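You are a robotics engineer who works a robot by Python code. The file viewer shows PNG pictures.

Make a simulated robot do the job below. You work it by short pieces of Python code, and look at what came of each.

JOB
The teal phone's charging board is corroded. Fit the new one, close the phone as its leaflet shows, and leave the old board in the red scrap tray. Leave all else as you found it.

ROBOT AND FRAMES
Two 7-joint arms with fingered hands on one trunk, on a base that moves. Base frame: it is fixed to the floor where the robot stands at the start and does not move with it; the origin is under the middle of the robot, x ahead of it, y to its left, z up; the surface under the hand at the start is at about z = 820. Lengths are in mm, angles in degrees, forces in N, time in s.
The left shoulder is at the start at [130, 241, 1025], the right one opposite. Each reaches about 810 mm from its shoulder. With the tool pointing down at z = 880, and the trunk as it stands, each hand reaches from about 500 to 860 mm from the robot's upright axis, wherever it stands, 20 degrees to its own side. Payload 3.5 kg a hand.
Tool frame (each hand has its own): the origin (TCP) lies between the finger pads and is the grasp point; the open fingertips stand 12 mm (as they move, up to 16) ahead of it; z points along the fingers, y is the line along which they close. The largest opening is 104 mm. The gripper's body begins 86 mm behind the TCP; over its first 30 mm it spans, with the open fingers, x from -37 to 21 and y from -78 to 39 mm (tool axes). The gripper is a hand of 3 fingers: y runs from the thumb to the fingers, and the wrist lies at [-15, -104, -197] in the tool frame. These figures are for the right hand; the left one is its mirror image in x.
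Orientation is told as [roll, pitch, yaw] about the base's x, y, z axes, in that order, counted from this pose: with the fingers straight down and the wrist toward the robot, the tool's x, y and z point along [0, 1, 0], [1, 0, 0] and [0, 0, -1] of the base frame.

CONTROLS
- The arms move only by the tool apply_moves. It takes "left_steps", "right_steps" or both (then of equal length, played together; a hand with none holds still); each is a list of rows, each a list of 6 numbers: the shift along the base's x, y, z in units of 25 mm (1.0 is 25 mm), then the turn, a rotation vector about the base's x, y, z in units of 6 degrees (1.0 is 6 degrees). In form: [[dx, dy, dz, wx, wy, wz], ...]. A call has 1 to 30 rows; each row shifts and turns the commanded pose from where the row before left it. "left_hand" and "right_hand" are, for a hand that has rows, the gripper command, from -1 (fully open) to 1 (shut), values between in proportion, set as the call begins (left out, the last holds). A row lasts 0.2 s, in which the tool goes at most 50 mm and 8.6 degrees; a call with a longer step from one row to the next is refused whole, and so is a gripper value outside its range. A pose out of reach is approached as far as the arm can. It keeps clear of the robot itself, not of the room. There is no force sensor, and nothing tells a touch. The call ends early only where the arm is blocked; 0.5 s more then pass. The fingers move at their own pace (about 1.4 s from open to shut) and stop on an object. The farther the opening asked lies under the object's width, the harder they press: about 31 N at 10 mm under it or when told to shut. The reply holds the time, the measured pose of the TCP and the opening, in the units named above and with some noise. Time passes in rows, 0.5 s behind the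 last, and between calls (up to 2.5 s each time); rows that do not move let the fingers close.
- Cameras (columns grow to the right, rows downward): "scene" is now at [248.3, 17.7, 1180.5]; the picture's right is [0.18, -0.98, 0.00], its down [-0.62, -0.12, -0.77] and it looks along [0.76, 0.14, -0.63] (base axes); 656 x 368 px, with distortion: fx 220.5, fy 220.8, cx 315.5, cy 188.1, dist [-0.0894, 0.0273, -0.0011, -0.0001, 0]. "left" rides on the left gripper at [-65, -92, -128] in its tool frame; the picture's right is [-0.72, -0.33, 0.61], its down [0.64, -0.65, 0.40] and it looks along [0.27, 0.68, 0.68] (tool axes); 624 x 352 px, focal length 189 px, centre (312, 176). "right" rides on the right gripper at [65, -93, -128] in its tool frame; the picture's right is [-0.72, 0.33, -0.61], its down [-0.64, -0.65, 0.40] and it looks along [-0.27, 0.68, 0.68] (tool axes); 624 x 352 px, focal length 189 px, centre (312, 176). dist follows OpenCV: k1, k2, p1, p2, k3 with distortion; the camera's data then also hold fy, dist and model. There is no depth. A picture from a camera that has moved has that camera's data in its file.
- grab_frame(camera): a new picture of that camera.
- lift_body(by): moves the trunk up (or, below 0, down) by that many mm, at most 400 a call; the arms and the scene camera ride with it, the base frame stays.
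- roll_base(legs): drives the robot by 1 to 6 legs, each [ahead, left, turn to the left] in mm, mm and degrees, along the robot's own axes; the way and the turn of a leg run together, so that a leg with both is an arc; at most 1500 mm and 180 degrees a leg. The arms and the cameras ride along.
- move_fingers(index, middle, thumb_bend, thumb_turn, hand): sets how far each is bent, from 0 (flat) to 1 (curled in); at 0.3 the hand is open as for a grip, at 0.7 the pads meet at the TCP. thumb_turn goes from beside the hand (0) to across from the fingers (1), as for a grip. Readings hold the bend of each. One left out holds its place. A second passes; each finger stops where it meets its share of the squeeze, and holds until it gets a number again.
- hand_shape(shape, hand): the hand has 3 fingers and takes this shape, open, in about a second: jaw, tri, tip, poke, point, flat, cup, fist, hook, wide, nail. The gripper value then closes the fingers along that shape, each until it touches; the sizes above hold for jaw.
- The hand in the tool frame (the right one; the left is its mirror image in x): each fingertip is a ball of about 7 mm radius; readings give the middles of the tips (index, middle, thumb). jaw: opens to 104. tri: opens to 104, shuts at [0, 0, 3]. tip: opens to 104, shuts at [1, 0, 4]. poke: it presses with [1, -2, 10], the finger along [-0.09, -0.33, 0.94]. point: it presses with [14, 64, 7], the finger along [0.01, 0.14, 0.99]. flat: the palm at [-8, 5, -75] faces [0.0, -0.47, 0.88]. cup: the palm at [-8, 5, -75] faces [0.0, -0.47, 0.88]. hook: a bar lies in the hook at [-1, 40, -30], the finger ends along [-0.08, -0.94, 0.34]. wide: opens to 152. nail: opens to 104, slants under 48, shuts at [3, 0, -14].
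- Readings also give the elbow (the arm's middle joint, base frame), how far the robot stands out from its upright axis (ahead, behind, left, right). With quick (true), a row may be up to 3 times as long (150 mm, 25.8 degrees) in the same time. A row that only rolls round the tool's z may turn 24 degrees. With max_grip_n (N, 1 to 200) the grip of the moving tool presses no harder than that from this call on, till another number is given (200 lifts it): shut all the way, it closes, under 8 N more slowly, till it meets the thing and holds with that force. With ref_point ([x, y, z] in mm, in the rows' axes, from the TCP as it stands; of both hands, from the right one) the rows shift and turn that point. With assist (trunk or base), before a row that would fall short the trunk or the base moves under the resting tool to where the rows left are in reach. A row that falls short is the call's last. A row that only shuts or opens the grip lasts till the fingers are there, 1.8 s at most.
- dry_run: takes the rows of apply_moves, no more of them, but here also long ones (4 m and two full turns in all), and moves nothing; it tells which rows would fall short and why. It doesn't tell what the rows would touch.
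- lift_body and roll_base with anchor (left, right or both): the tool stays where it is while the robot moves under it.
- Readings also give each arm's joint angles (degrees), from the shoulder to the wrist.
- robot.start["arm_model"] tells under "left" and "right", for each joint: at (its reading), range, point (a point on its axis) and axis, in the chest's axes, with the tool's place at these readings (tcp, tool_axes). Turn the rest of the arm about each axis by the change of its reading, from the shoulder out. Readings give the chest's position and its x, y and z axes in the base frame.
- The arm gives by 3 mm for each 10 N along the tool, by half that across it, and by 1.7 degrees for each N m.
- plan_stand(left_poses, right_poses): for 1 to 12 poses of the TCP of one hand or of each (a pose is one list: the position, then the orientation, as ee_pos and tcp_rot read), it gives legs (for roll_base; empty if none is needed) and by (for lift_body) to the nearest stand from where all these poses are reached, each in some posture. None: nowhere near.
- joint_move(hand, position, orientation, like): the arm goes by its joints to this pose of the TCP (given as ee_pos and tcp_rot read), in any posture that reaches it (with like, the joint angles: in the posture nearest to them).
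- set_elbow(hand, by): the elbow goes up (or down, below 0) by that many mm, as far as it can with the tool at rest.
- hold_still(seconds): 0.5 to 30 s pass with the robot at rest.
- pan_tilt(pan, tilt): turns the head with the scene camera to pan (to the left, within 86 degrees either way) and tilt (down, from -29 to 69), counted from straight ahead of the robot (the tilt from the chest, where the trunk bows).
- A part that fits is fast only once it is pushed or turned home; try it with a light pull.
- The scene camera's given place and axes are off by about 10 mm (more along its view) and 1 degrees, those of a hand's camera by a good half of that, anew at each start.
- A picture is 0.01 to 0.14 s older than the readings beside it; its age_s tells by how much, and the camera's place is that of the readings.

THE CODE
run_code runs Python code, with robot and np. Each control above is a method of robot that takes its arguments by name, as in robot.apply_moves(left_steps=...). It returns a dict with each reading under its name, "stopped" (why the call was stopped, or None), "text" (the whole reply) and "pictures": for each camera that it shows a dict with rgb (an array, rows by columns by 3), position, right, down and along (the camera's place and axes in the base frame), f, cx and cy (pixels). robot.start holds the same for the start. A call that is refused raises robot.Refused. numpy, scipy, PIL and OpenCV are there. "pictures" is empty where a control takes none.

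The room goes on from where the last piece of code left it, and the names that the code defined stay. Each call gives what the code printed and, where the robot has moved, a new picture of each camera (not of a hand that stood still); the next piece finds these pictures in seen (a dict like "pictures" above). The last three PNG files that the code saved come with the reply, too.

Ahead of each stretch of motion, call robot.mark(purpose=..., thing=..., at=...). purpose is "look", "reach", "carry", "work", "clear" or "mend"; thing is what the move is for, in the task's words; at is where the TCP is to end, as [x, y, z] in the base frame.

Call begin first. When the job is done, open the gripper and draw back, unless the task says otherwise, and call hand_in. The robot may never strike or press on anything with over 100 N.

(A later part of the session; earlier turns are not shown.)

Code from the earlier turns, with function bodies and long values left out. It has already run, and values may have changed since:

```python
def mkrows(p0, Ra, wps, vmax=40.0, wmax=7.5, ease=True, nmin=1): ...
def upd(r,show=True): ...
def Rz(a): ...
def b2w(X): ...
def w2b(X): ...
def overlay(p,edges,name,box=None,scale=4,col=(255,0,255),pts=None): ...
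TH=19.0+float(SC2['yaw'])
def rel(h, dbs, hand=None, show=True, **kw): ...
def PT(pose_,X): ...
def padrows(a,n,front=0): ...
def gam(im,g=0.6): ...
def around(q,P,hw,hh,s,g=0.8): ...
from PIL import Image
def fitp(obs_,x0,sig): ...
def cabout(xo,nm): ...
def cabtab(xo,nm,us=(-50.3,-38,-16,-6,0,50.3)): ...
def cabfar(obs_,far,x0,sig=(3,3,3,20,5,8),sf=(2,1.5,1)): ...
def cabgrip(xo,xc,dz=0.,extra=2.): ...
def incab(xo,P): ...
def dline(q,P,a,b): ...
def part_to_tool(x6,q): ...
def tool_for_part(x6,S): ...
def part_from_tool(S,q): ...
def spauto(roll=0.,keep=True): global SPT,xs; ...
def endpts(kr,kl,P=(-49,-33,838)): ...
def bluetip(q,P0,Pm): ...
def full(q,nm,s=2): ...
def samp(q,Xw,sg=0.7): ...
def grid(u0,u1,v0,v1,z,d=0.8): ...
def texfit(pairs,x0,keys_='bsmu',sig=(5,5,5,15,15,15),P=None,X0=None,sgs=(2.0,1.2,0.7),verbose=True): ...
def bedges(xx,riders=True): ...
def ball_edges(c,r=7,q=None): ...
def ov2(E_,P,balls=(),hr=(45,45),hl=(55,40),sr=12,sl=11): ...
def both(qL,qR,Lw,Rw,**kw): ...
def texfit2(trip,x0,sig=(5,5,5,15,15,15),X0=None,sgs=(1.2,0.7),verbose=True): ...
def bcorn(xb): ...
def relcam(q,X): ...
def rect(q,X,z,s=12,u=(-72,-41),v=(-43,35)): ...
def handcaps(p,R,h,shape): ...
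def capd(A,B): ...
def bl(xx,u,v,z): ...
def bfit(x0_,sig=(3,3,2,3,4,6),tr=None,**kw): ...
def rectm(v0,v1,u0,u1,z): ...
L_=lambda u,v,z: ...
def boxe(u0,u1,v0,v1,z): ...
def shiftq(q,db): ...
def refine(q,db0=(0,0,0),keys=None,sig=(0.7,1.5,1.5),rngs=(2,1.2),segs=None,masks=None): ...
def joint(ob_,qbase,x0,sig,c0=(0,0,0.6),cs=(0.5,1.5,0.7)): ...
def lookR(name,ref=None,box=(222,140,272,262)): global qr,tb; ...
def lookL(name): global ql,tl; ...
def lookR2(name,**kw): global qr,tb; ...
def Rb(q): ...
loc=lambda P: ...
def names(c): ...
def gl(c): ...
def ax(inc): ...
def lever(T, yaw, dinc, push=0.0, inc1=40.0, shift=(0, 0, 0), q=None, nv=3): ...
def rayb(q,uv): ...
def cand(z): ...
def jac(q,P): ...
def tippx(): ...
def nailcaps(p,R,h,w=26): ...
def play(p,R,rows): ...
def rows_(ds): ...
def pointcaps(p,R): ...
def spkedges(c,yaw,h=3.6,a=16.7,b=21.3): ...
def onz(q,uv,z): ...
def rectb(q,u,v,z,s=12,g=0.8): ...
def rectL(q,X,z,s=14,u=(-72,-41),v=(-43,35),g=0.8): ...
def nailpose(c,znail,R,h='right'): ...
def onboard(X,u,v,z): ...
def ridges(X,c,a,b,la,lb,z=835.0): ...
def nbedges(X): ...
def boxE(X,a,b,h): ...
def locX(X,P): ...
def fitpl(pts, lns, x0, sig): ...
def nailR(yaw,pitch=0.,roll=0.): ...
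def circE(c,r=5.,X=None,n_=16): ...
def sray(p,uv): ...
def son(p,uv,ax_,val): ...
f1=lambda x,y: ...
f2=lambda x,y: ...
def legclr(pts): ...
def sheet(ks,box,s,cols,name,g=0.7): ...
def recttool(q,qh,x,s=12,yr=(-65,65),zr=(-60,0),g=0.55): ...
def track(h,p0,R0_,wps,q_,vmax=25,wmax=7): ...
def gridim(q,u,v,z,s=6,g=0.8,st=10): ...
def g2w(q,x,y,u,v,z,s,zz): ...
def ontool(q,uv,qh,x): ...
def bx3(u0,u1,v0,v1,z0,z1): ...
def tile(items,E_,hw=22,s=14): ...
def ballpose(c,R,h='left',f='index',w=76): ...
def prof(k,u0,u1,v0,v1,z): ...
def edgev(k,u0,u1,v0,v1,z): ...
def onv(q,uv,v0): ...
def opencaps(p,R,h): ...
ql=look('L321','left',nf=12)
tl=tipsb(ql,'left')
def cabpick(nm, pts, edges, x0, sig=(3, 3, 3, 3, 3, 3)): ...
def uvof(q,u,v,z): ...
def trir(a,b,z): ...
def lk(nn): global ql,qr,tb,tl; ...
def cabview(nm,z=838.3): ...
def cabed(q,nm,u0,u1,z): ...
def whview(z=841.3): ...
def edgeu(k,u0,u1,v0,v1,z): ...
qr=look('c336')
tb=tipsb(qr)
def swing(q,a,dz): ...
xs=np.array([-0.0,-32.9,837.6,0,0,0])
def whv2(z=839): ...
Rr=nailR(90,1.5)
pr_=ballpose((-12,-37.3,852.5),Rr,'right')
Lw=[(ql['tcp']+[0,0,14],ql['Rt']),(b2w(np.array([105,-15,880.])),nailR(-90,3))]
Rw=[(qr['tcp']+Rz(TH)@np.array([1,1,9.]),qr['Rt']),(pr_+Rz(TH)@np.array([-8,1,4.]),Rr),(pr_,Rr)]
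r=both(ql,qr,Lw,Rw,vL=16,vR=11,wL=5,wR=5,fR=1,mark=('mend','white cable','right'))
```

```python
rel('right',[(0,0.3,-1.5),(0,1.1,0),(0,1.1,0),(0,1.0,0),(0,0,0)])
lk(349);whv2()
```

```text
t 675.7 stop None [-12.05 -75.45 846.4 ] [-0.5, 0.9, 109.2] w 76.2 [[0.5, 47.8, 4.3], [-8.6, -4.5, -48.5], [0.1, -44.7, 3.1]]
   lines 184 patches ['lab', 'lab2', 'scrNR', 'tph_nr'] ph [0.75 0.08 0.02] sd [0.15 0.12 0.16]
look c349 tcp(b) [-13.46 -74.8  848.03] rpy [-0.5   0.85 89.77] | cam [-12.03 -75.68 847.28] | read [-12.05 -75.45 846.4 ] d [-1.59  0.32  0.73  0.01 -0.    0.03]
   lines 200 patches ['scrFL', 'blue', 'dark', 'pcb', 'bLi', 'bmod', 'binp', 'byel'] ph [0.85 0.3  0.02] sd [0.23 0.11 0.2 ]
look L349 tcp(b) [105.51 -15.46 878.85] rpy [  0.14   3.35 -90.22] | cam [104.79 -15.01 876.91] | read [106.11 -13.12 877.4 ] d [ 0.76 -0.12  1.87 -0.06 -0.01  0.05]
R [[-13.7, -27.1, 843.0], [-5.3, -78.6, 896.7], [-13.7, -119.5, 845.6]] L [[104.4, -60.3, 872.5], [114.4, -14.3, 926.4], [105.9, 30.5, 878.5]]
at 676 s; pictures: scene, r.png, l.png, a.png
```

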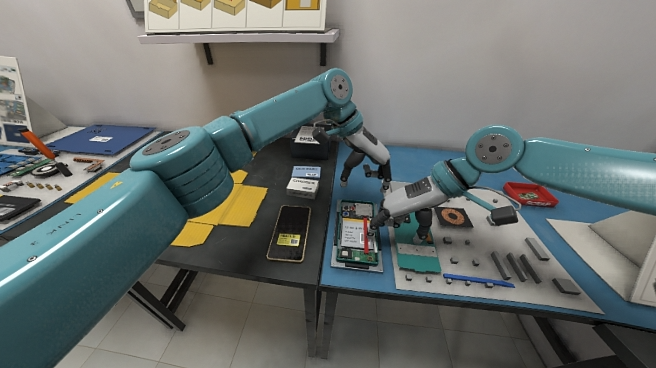

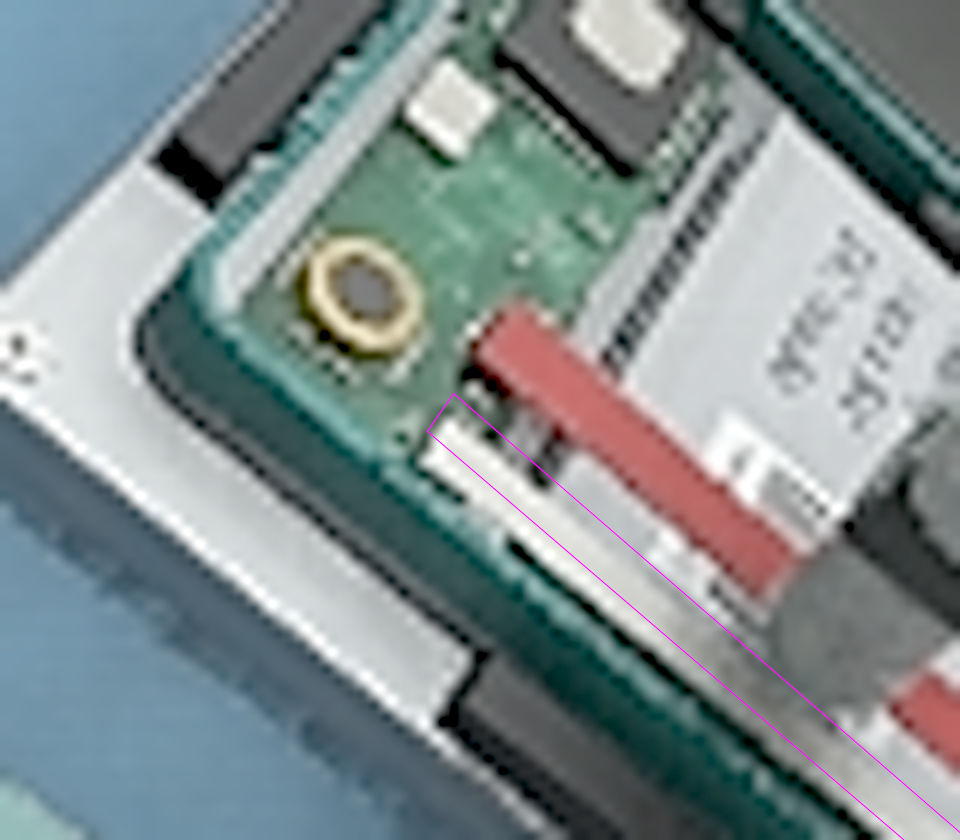

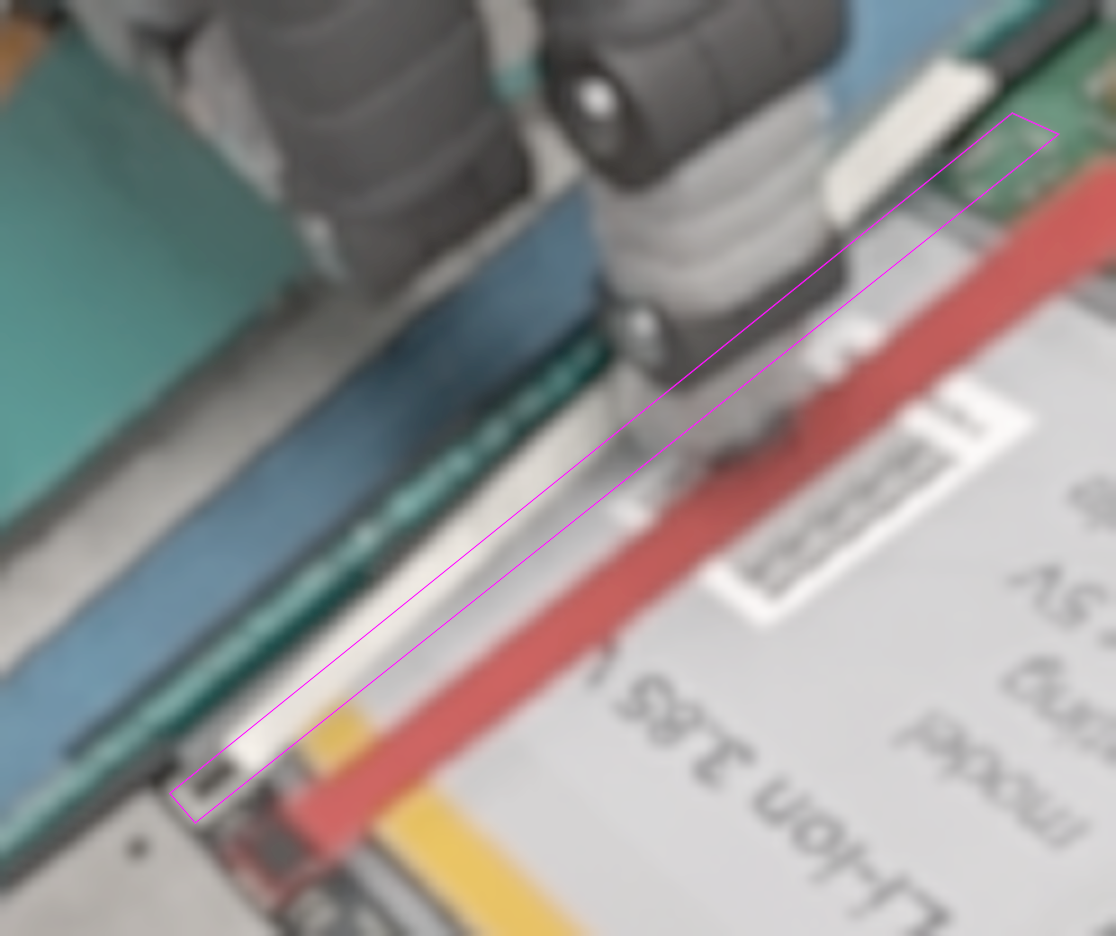

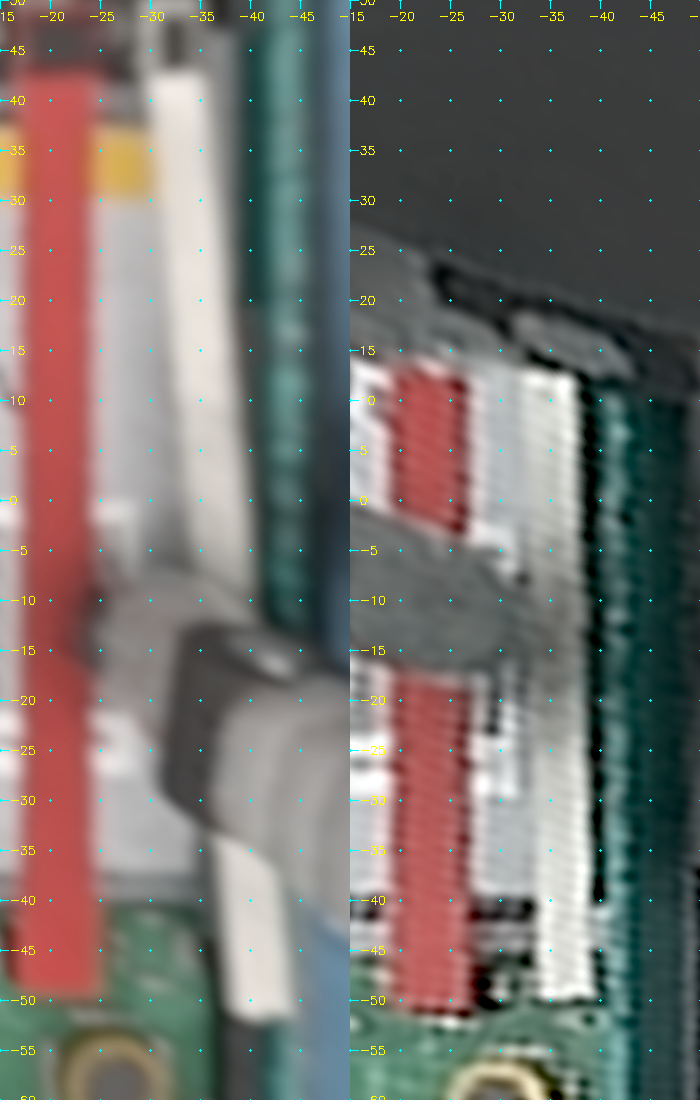

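```python
Rr=nailR(90,-5);pr_=ballpose((-48.3,-45.8,853.5),Rr,'right','thumb');Rl=nailR(-90,5);pl_=ballpose((45.5,-32.6,850.5),Rl);print(w2b(pr_),w2b(pl_))
Rw=[(qr['tcp']+Rz(TH)@np.array([-1,2,14.]),qr['Rt']),(pr_+Rz(TH)@np.array([3,-12,9.]),nailR(90,-4)),(pr_,Rr)]
Lw=[(pl_+Rz(TH)@np.array([12,-5,12.]),nailR(-90,4.5)),(pl_,Rl)]
a=mkrows(ql['tcp'],ql['Rt'],Lw,16,5);b=mkrows(qr['tcp'],qr['Rt'],Rw,18,5);fL=3;nn=max(len(a)+fL,len(b))
pa=play(ql['tcp'],ql['Rt'],padrows(a,nn,fL));pb=play(qr['tcp'],qr['Rt'],padrows(b,nn,0))
print([tuple(map(float,capd(opencaps(*x,'left'),opencaps(*y,'right')))) for x,y in zip(pa,pb)])
both(ql,qr,Lw,Rw,vL=16,vR=18,wL=5,wR=5,fL=fL,dry=True)
```

```text
[-48.1   -0.26 860.8 ] [ 45.2   10.88 858.32]
[(65.2, 2.0, 7.0), (65.9, 7.0, 7.0), (68.1, 7.0, 7.0), (73.4, 7.0, 7.0), (68.8, 9.0, 7.0), (58.6, 9.0, 7.0), (50.5, 9.0, 7.0), (45.8, 7.0, 8.0), (37.7, 7.0, 7.0), (33.3, 7.0, 7.0)]
DRY: 9 every row is in reach
left fingertips at the last pose, as now bent (base frame): [[703.0, 155.0, 849.0], [696.0, 200.0, 904.0], [673.0, 241.0, 857.0]]
right fingertips at the last pose, as now bent (base frame): [[591.0, 198.0, 859.0], [618.0, 149.0, 907.0], [622.0, 111.0, 853.0]]
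at 676 s; pictures: scene
```

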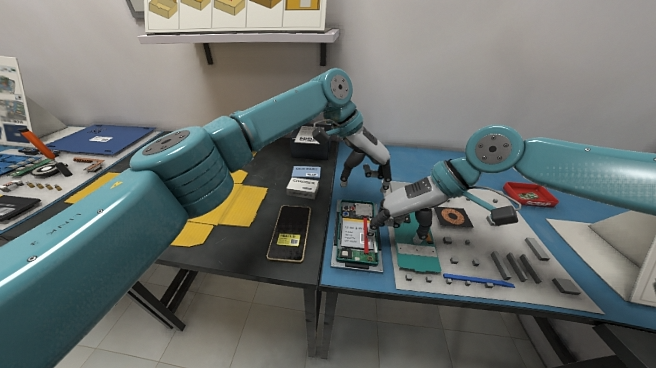

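```python
r=both(ql,qr,Lw,Rw,vL=16,vR=18,wL=5,wR=5,fL=fL,mark=('mend','white cable','right'));print(r['stopped'])
lk(350)
xw=np.array([0.0,-36.4,839.9,0,2.6,4.0]);print(w2b(PT(xw,[[-50.3,0,0],[50.3,0,0]])))
_,b1=around(qr,np.array([-47,-42,845.]),40,38,1);print(b1);Image.fromarray(gam(overlay(qr,cabout(xw,'white')+ball_edges(tb[2],7,qr),None,b1,12),0.6)).save('r.png')
_,b2=around(ql,np.array([0,-35,845.]),65,55,1);print(b2);Image.fromarray(gam(overlay(ql,cabout(xw,'white')+ball_edges(tb[2],7,ql)+ball_edges(tl[0],7,ql),None,b2,8),0.6)).save('l.png')
```

```text
t 677.8 stopped None
  left [687.4, 197.2, 857.3] [0.2, 4.8, -70.8] w 79.1 nail q [107.0, 16.6, -80.8, 73.9, 103.3, -70.5, -32.6]
  right [605.5, 152.8, 858.8] [0.4, -4.2, 109.5] w 73.1 nail q [119.5, 34.3, -100.1, 103.4, 120.4, -48.1, -33.9]
None
   lines 122 patches ['scrNL', 'scrNR', 'tph_nr', 'red'] ph [0.71 0.09 0.02] sd [0.16 0.14 0.2 ]
look c350 tcp(b) [-48.51  -0.46 860.75] rpy [ 0.24 -4.16 90.21] | cam [-47.65  -0.64 862.24] | read [-47.68  -1.57 858.8 ] d [-0.92 -0.1  -1.49  0.    0.01 -0.05]
   lines 129 patches ['scrNL', 'blue', 'bLi', 'bmod', 'binp', 'byel'] ph [ 0.89 -0.05  0.05] sd [0.22 0.11 0.23]
look L350 tcp(b) [ 44.05  11.97 859.12] rpy [  0.17   4.78 -90.04] | cam [ 44.4   13.25 857.72] | read [ 44.28  13.35 857.3 ] d [ 0.03 -1.35  1.36 -0.02 -0.01  0.04]
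R [[-48.5, 44.2, 861.4], [-39.7, -8.4, 908.8], [-48.5, -44.8, 854.4]] L [[43.1, -32.7, 851.7], [52.9, 12.0, 906.7], [44.3, 58.0, 859.9]]
[[-50.13 -39.91 842.18]
 [ 50.13 -32.89 837.62]]
(232, 236, 312, 312)
(272, 97, 402, 207)
at 678 s; pictures: scene, right, left, r.png, l.png
```

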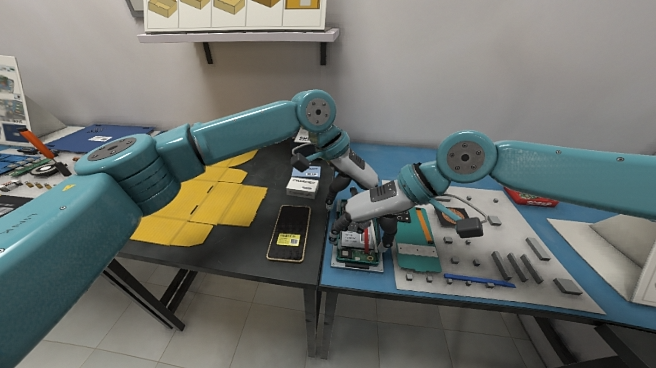

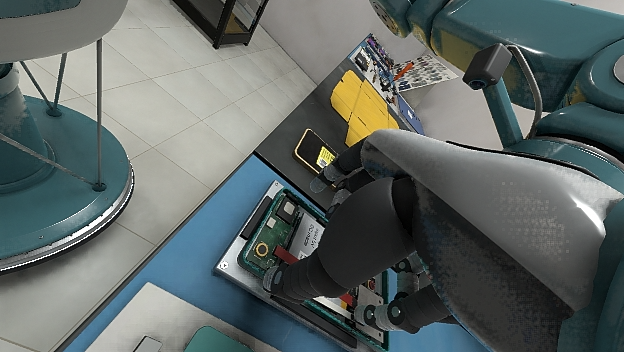

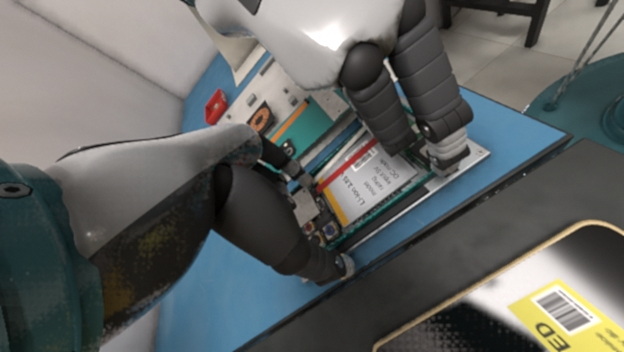

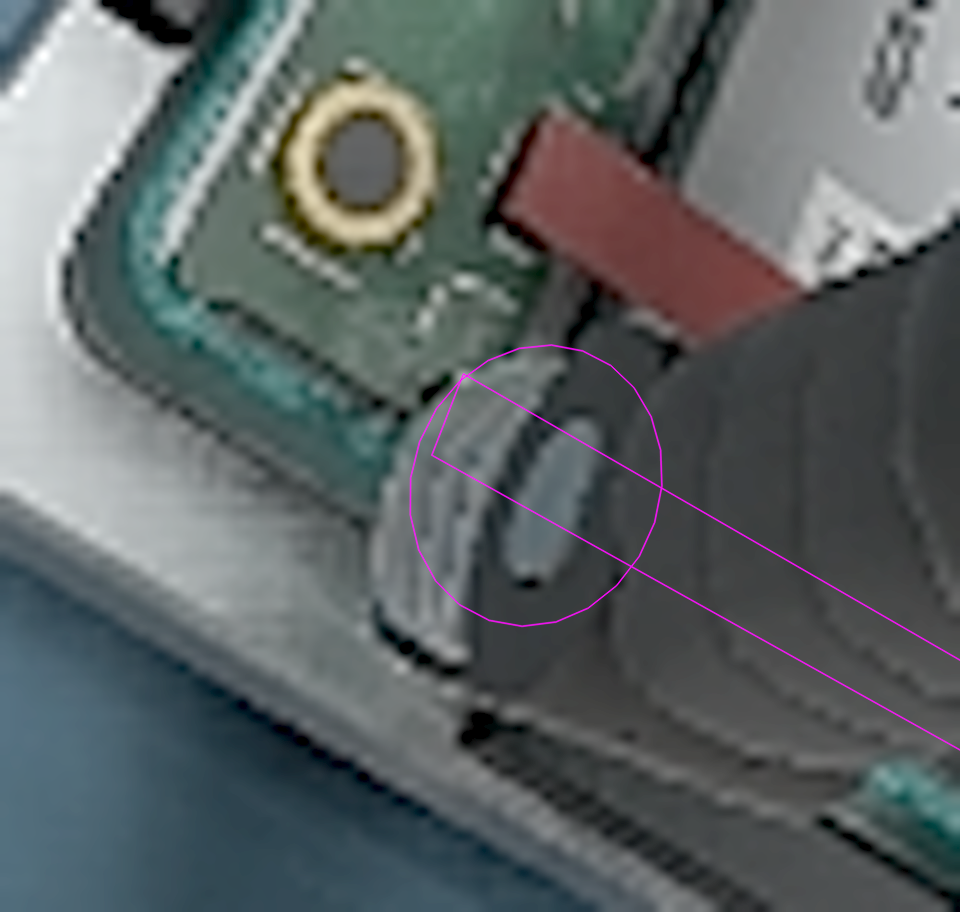

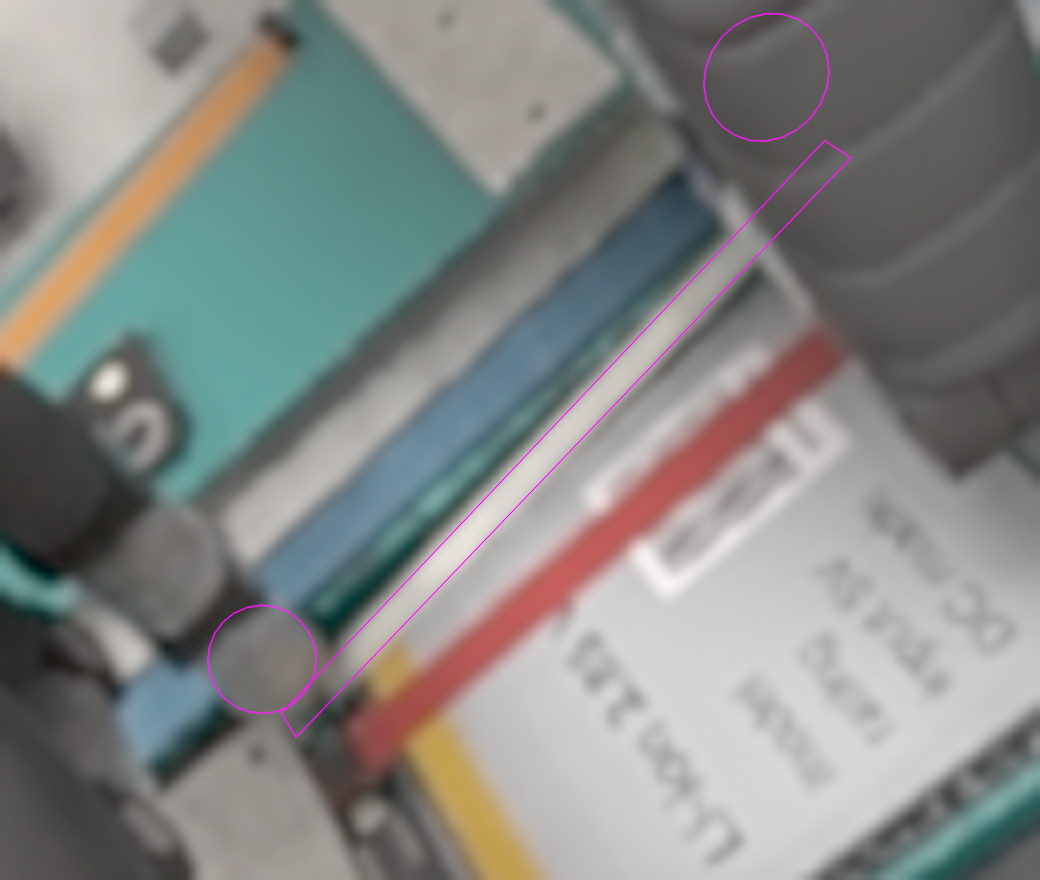

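```python
robot.mark(purpose='work',thing='white cable',at=[float(x) for x in b2w(w2b(qr['tcp'])+[0,4,-6.5])])
a=rows_([(2,0,-2.5),(1.5,0,-3),(0,0,-2),(0,0,-1),(0,0,0)]+[(0,0,0)]*6)
b=rows_([(0,0,0),(0,-0.7,-1.5),(0,-0.5,-2.5),(0,0,-1.7),(0,0,-0.8),(0,0,0),(0,1.2,0),(0,1.4,0),(0,1.4,0),(0,1.2,0),(0,0,0)])
r=upd(robot.apply_moves(left_steps=a,right_steps=b))
lk(351)
_,b1=around(qr,np.array([-47,-42,845.]),40,38,1);print(b1);Image.fromarray(gam(overlay(qr,cabout(xw,'white')+ball_edges(tb[2],7,qr),None,b1,12),0.6)).save('r.png')
_,b2=around(ql,np.array([0,-35,845.]),65,55,1);print(b2);Image.fromarray(gam(overlay(ql,cabout(xw,'white')+cabout(xs,'white'),None,b2,8),0.6)).save('l.png')
```

```text
t 680.1 stopped None
  left [690.7, 196.9, 852.0] [0.1, 4.4, -70.8] w 76.5 nail q [106.2, 16.2, -80.6, 72.5, 103.3, -70.2, -33.9]
  right [603.9, 155.3, 852.8] [0.2, -4.1, 109.5] w 73.7 nail q [118.7, 33.7, -100.3, 103.4, 119.4, -47.4, -33.5]
   lines 120 patches ['scrNL', 'scrNR', 'tph_nr'] ph [0.75 0.08 0.02] sd [0.15 0.13 0.19]
look c351 tcp(b) [-48.94   2.94 853.93] rpy [ 0.28 -4.07 90.14] | cam [-48.95   2.64 853.58] | read [-48.37   1.32 852.8 ] d [ 0.01  0.21  0.31  0.02 -0.    0.06]
   lines 131 patches ['blue', 'bLi', 'bmod', 'binp', 'byel'] ph [ 1.04 -0.14  0.08] sd [0.22 0.1  0.24]
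look L351 tcp(b) [ 47.7   11.3  853.44] rpy [  0.1    4.33 -90.09] | cam [ 48.63  12.85 851.45] | read [ 47.29  11.98 852.  ] d [-0.45 -1.76  1.93 -0.03 -0.02  0.05]
R [[-48.9, 47.6, 854.5], [-40.1, -5.0, 901.9], [-48.7, -43.8, 847.5]] L [[47.9, -32.0, 847.0], [56.6, 11.7, 901.0], [48.0, 57.3, 853.9]]
(236, 240, 316, 316)
(273, 92, 403, 202)
at 680 s; pictures: scene, right, left, r.png, l.png
```

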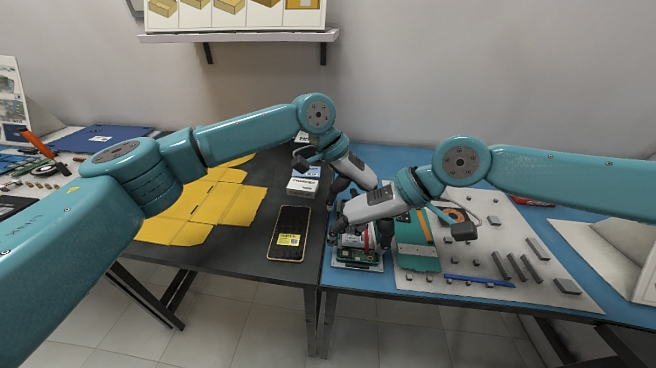

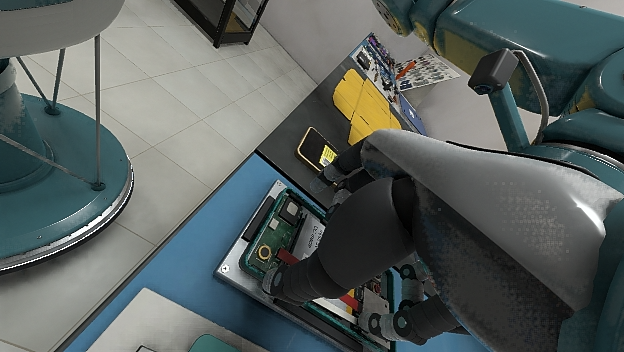

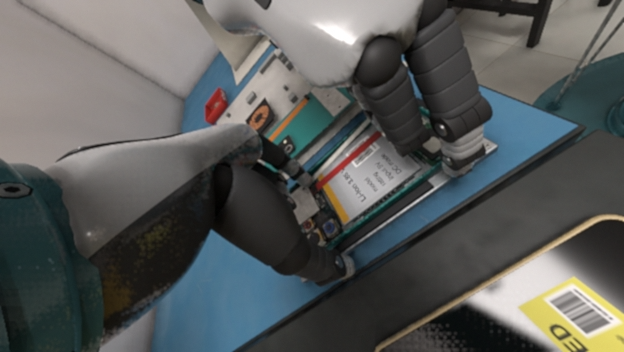

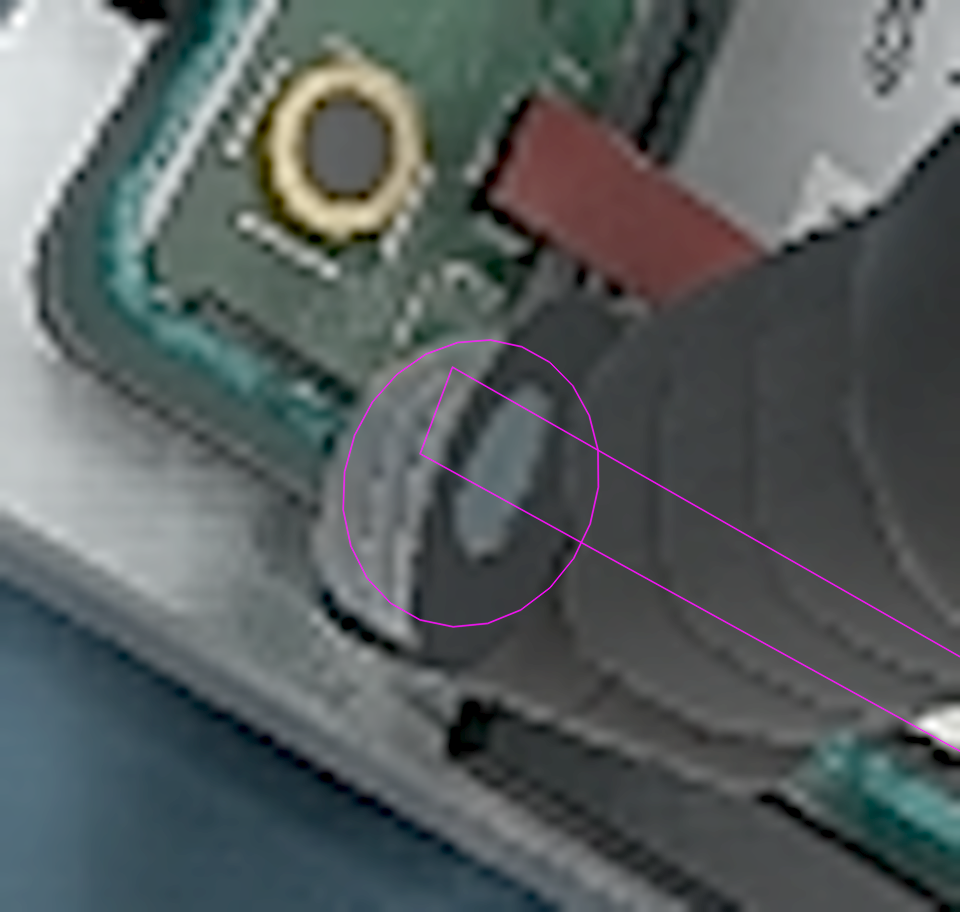

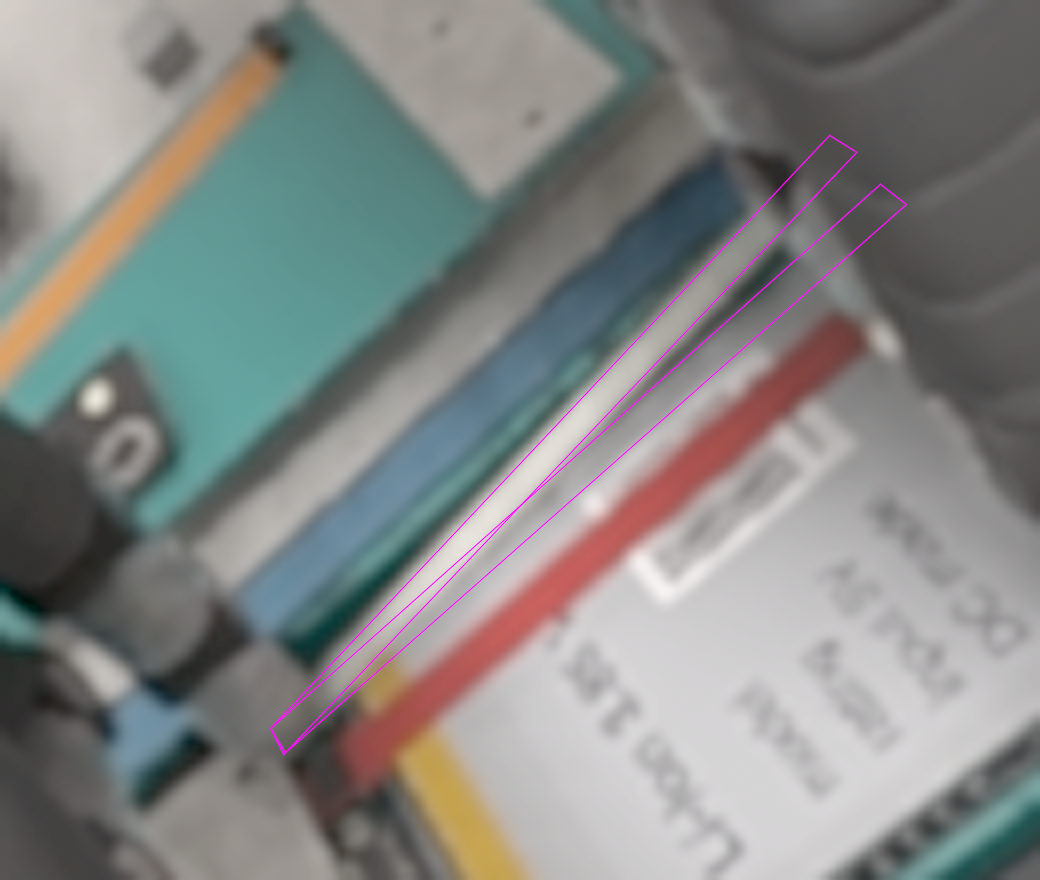

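```python
rel('right',[(0,1,0),(0,1,0),(0,1,0),(0,0,0)])
lk(352)
_,b1=around(qr,np.array([-47,-42,845.]),40,38,1);print(b1);Image.fromarray(gam(overlay(qr,cabout(xw,'white')+ball_edges(tb[2],7,qr),None,b1,12),0.6)).save('r.png')
_,b2=around(ql,np.array([0,-35,845.]),65,55,1);print(b2);Image.fromarray(gam(overlay(ql,cabout(xw,'white')+cabout(xs,'white'),None,b2,8),0.6)).save('l.png')
```

```text
t 681.4 stop None [-47.51   4.09 853.2 ] [0.2, -4.0, 109.5] w 76.0 [[-0.2, 44.6, 2.6], [-8.6, -4.5, -48.5], [-0.1, -47.1, 3.1]]
   lines 117 patches ['scrNL', 'scrNR', 'tph_nr', 'red'] ph [ 0.84 -0.06  0.01] sd [0.15 0.13 0.19]
look c352 tcp(b) [-48.59   5.71 854.21] rpy [ 0.22 -4.12 90.17] | cam [-48.17   4.56 854.51] | read [-47.51   4.09 853.2 ] d [-0.79  0.98 -0.28 -0.01  0.   -0.01]
   lines 125 patches ['blue', 'bLi', 'bmod', 'binp', 'byel'] ph [0.97 0.08 0.03] sd [0.24 0.11 0.22]
look L352 tcp(b) [ 47.52  10.93 851.84] rpy [  0.17   4.6  -90.06] | cam [ 48.41  12.17 851.07] | read [ 47.42  11.72 850.6 ] d [-0.47 -1.46  0.74 -0.03 -0.    0.04]
R [[-48.5, 50.4, 854.8], [-39.8, -2.2, 902.2], [-48.4, -41.0, 847.7]] L [[47.3, -32.7, 844.2], [56.4, 11.1, 899.4], [47.8, 56.9, 852.5]]
(233, 244, 313, 320)
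(272, 92, 402, 202)
at 681 s; pictures: scene, r.png, l.png
```

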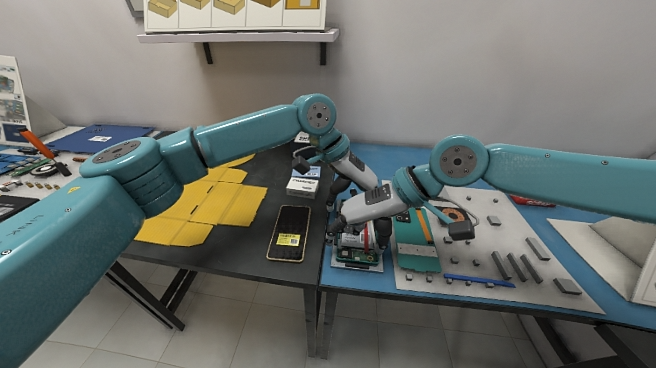

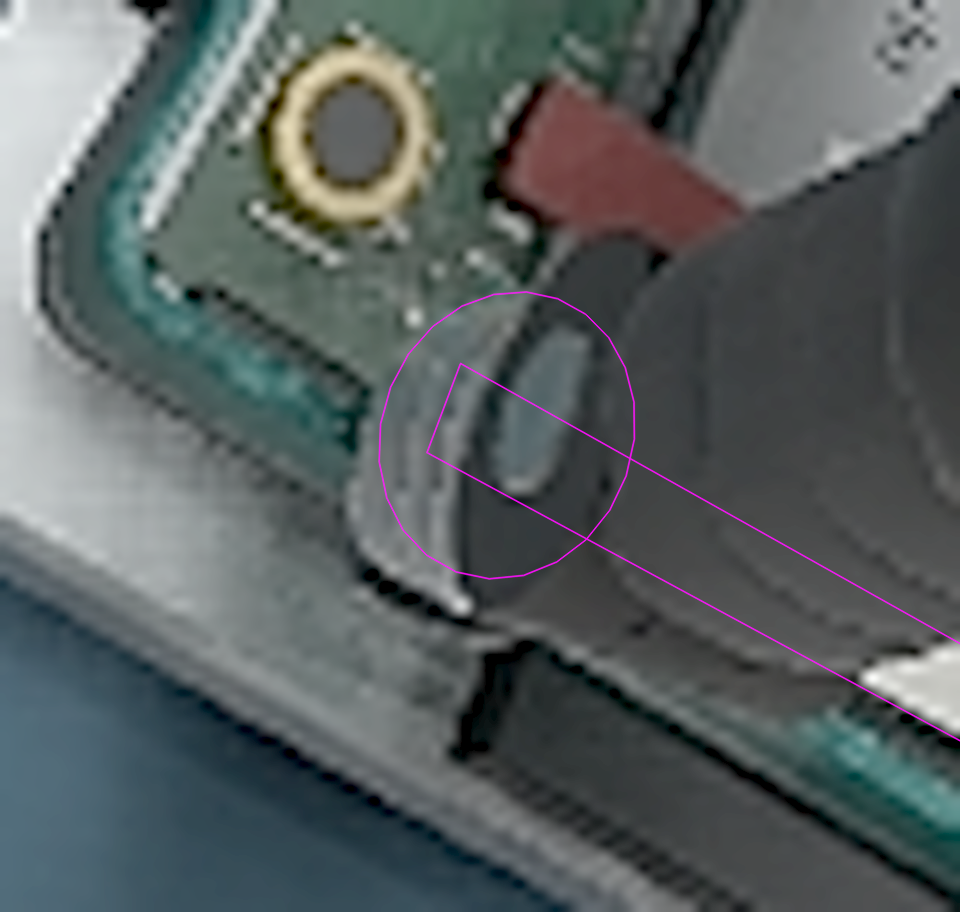

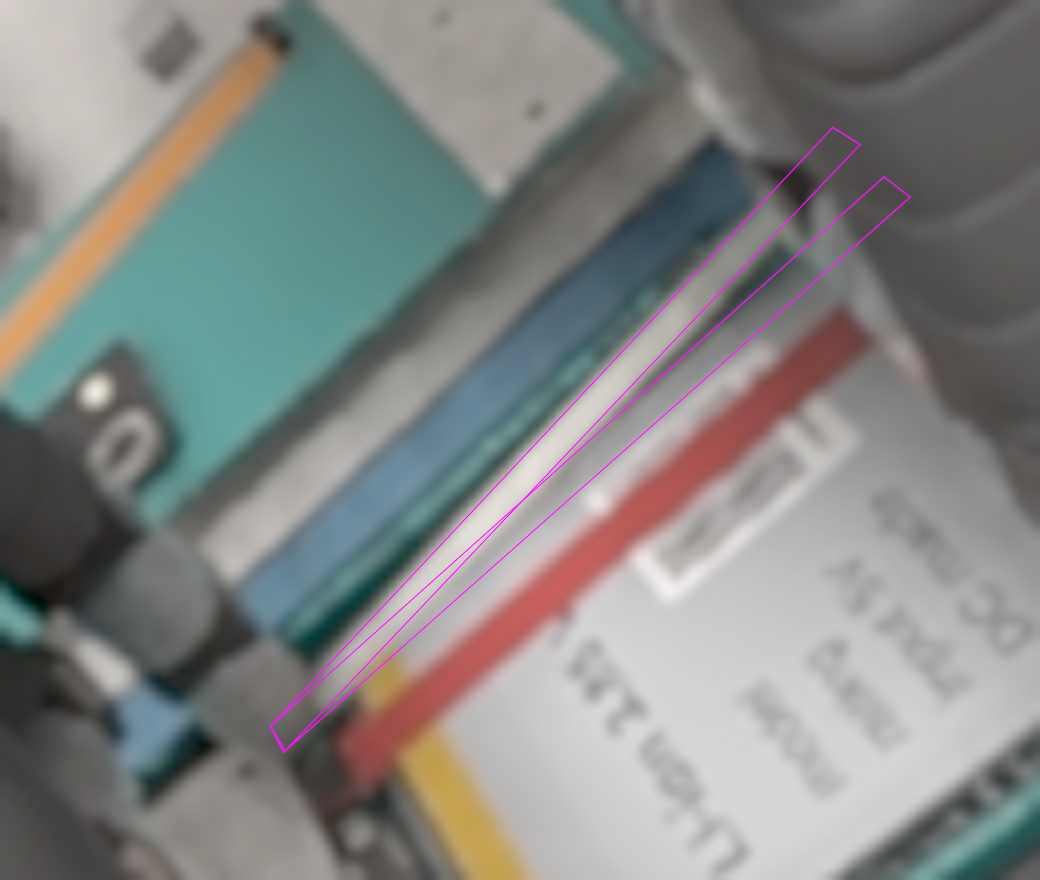

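```python
rel('right',[(0,-2.5,0.8),(0,-3.5,0),(0,-1.0,-1.4),(0,0,-1.2),(0,0,0),(0,1.4,0),(0,1.5,0),(0,1.5,0),(0,1.4,0),(0,0,0)])
lk(353)
_,b1=around(qr,np.array([-47,-42,845.]),40,38,1);print(b1);Image.fromarray(gam(overlay(qr,cabout(xw,'white')+ball_edges(tb[2],7,qr),None,b1,12),0.6)).save('r.png')
_,b2=around(ql,np.array([0,-35,845.]),65,55,1);print(b2);Image.fromarray(gam(overlay(ql,cabout(xw,'white')+cabout(xs,'white'),None,b2,8),0.6)).save('l.png')
```

```text
t 683.9 stop None [-48.11   3.88 851.3 ] [0.3, -4.2, 109.6] w 74.8 [[-0.2, 44.6, 2.6], [-8.6, -4.5, -48.5], [-0.3, -49.0, 2.7]]
   lines 120 patches ['scrNL', 'scrNR', 'tph_nr', 'red'] ph [ 0.82 -0.08 -0.  ] sd [0.14 0.13 0.18]
look c353 tcp(b) [-48.15   4.65 851.49] rpy [ 0.21 -4.2  90.25] | cam [-47.81   2.5  852.25] | read [-48.11   3.88 851.3 ] d [-1.03  1.9  -0.76  0.    0.   -0.  ]
   lines 129 patches ['scrNL', 'blue', 'bLi', 'bmod', 'binp', 'byel'] ph [0.99 0.07 0.05] sd [0.22 0.1  0.22]
look L353 tcp(b) [ 47.57  10.75 852.12] rpy [  0.16   4.59 -90.04] | cam [ 48.28  11.99 851.31] | read [ 47.44  11.5  850.8 ] d [-0.27 -1.42  0.81 -0.02  0.01  0.04]
R [[-48.2, 49.3, 852.2], [-39.3, -3.4, 899.5], [-47.6, -44.0, 845.2]] L [[47.3, -32.9, 844.5], [56.4, 10.9, 899.7], [47.8, 56.7, 852.8]]
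(235, 241, 315, 317)
(272, 92, 402, 202)
at 684 s; pictures: scene, r.png, l.png
```

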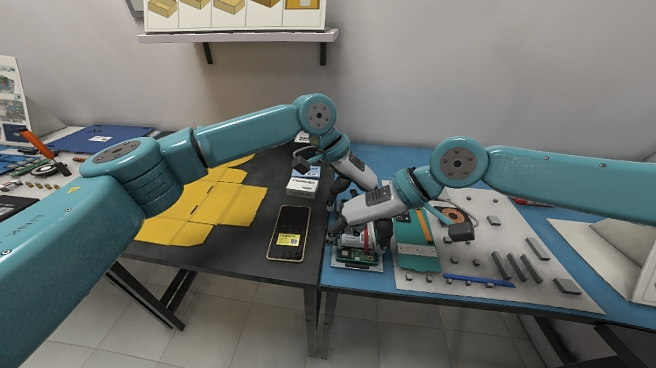

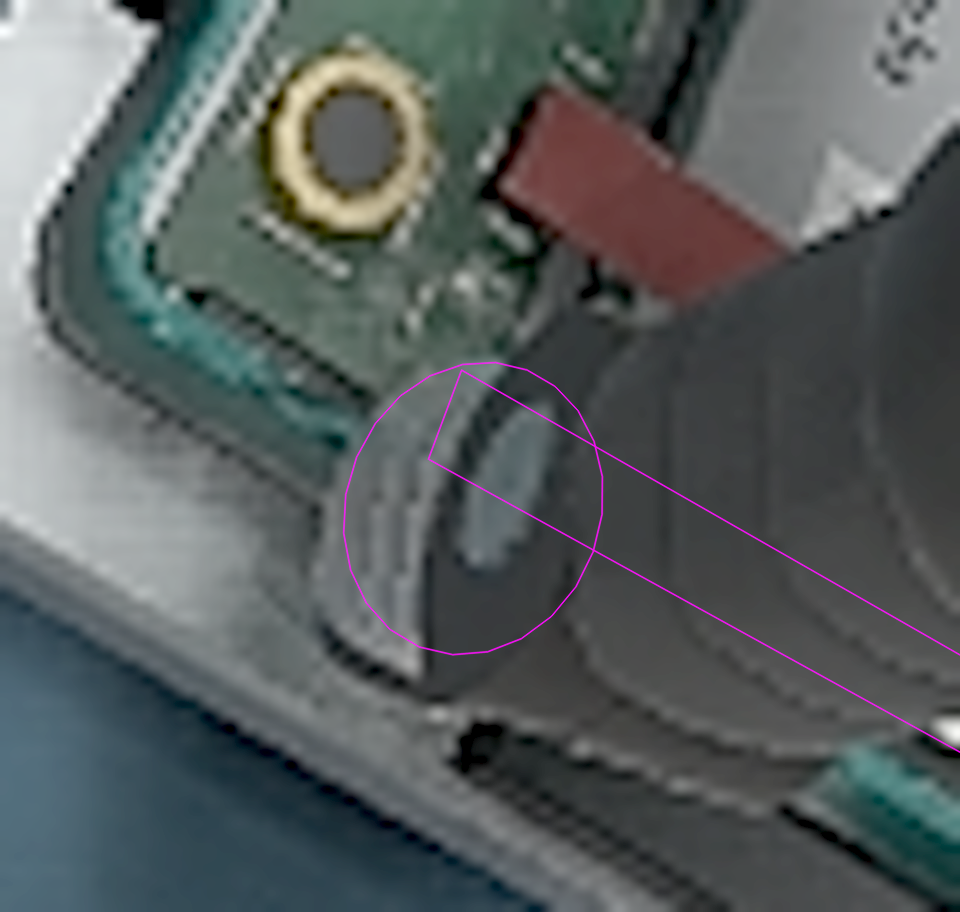

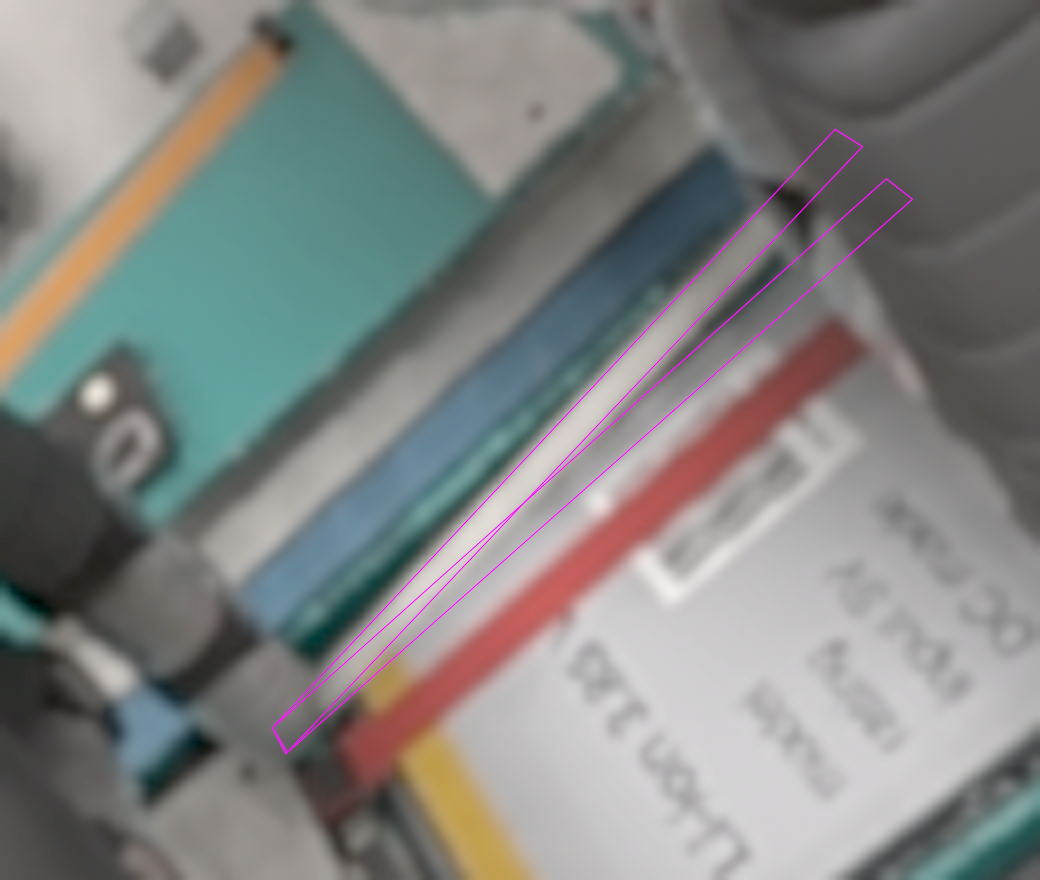

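```python
a=rows_([(0,0,1.2),(0,0,1.3)]+[(0,0,0)]*8)
b=rows_([(0,-2.5,0),(0,-2.5,0.6),(0,-0.5,1.4),(0,0,0),(0,1.5,0),(0,1.6,0),(0,1.6,0),(0,1.6,0),(0,1.2,0),(0,0,0)])
r=upd(robot.apply_moves(left_steps=a,right_steps=b))
lk(354)
_,b1=around(qr,np.array([-47,-42,845.]),40,38,1);print(b1);Image.fromarray(gam(overlay(qr,cabout(xw,'white')+ball_edges(tb[2],7,qr),None,b1,12),0.6)).save('r.png')
_,b2=around(ql,np.array([0,-35,845.]),65,55,1);print(b2);Image.fromarray(gam(overlay(ql,cabout(xw,'white')+cabout(xs,'white'),None,b2,8),0.6)).save('l.png')
```

```text
t 686.4 stopped None
  left [690.7, 198.2, 850.1] [0.1, 4.8, -70.7] w 74.5 nail q [106.4, 16.2, -80.8, 72.7, 103.1, -70.4, -33.6]
  right [605.7, 158.5, 851.7] [0.4, -4.2, 109.6] w 72.0 nail q [119.1, 33.0, -100.9, 102.9, 119.9, -46.8, -33.7]
   lines 119 patches ['scrNL', 'scrNR', 'tph_nr'] ph [0.75 0.08 0.02] sd [0.15 0.13 0.18]
look c354 tcp(b) [-47.71   6.14 852.95] rpy [ 0.42 -4.21 90.25] | cam [-47.35   3.83 851.94] | read [-45.61   3.75 851.7 ] d [-1.15  2.    0.93  0.04  0.   -0.03]
   lines 123 patches ['scrNL', 'blue', 'bLi', 'bmod', 'binp', 'byel'] ph [0.87 0.12 0.02] sd [0.22 0.1  0.22]
look L354 tcp(b) [ 47.33  11.62 852.85] rpy [  0.12   4.75 -90.02] | cam [ 48.43  12.49 852.19] | read [ 47.72  13.2  850.1 ] d [-0.8  -1.13  0.61 -0.02 -0.02 -0.  ]
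R [[-47.7, 50.8, 853.6], [-38.7, -1.9, 900.9], [-47.4, -39.4, 846.7]] L [[47.1, -32.7, 846.2], [56.2, 11.7, 900.4], [47.5, 57.6, 853.7]]
(233, 244, 313, 320)
(272, 92, 402, 202)
at 686 s; pictures: scene, right, left, r.png, l.png
```

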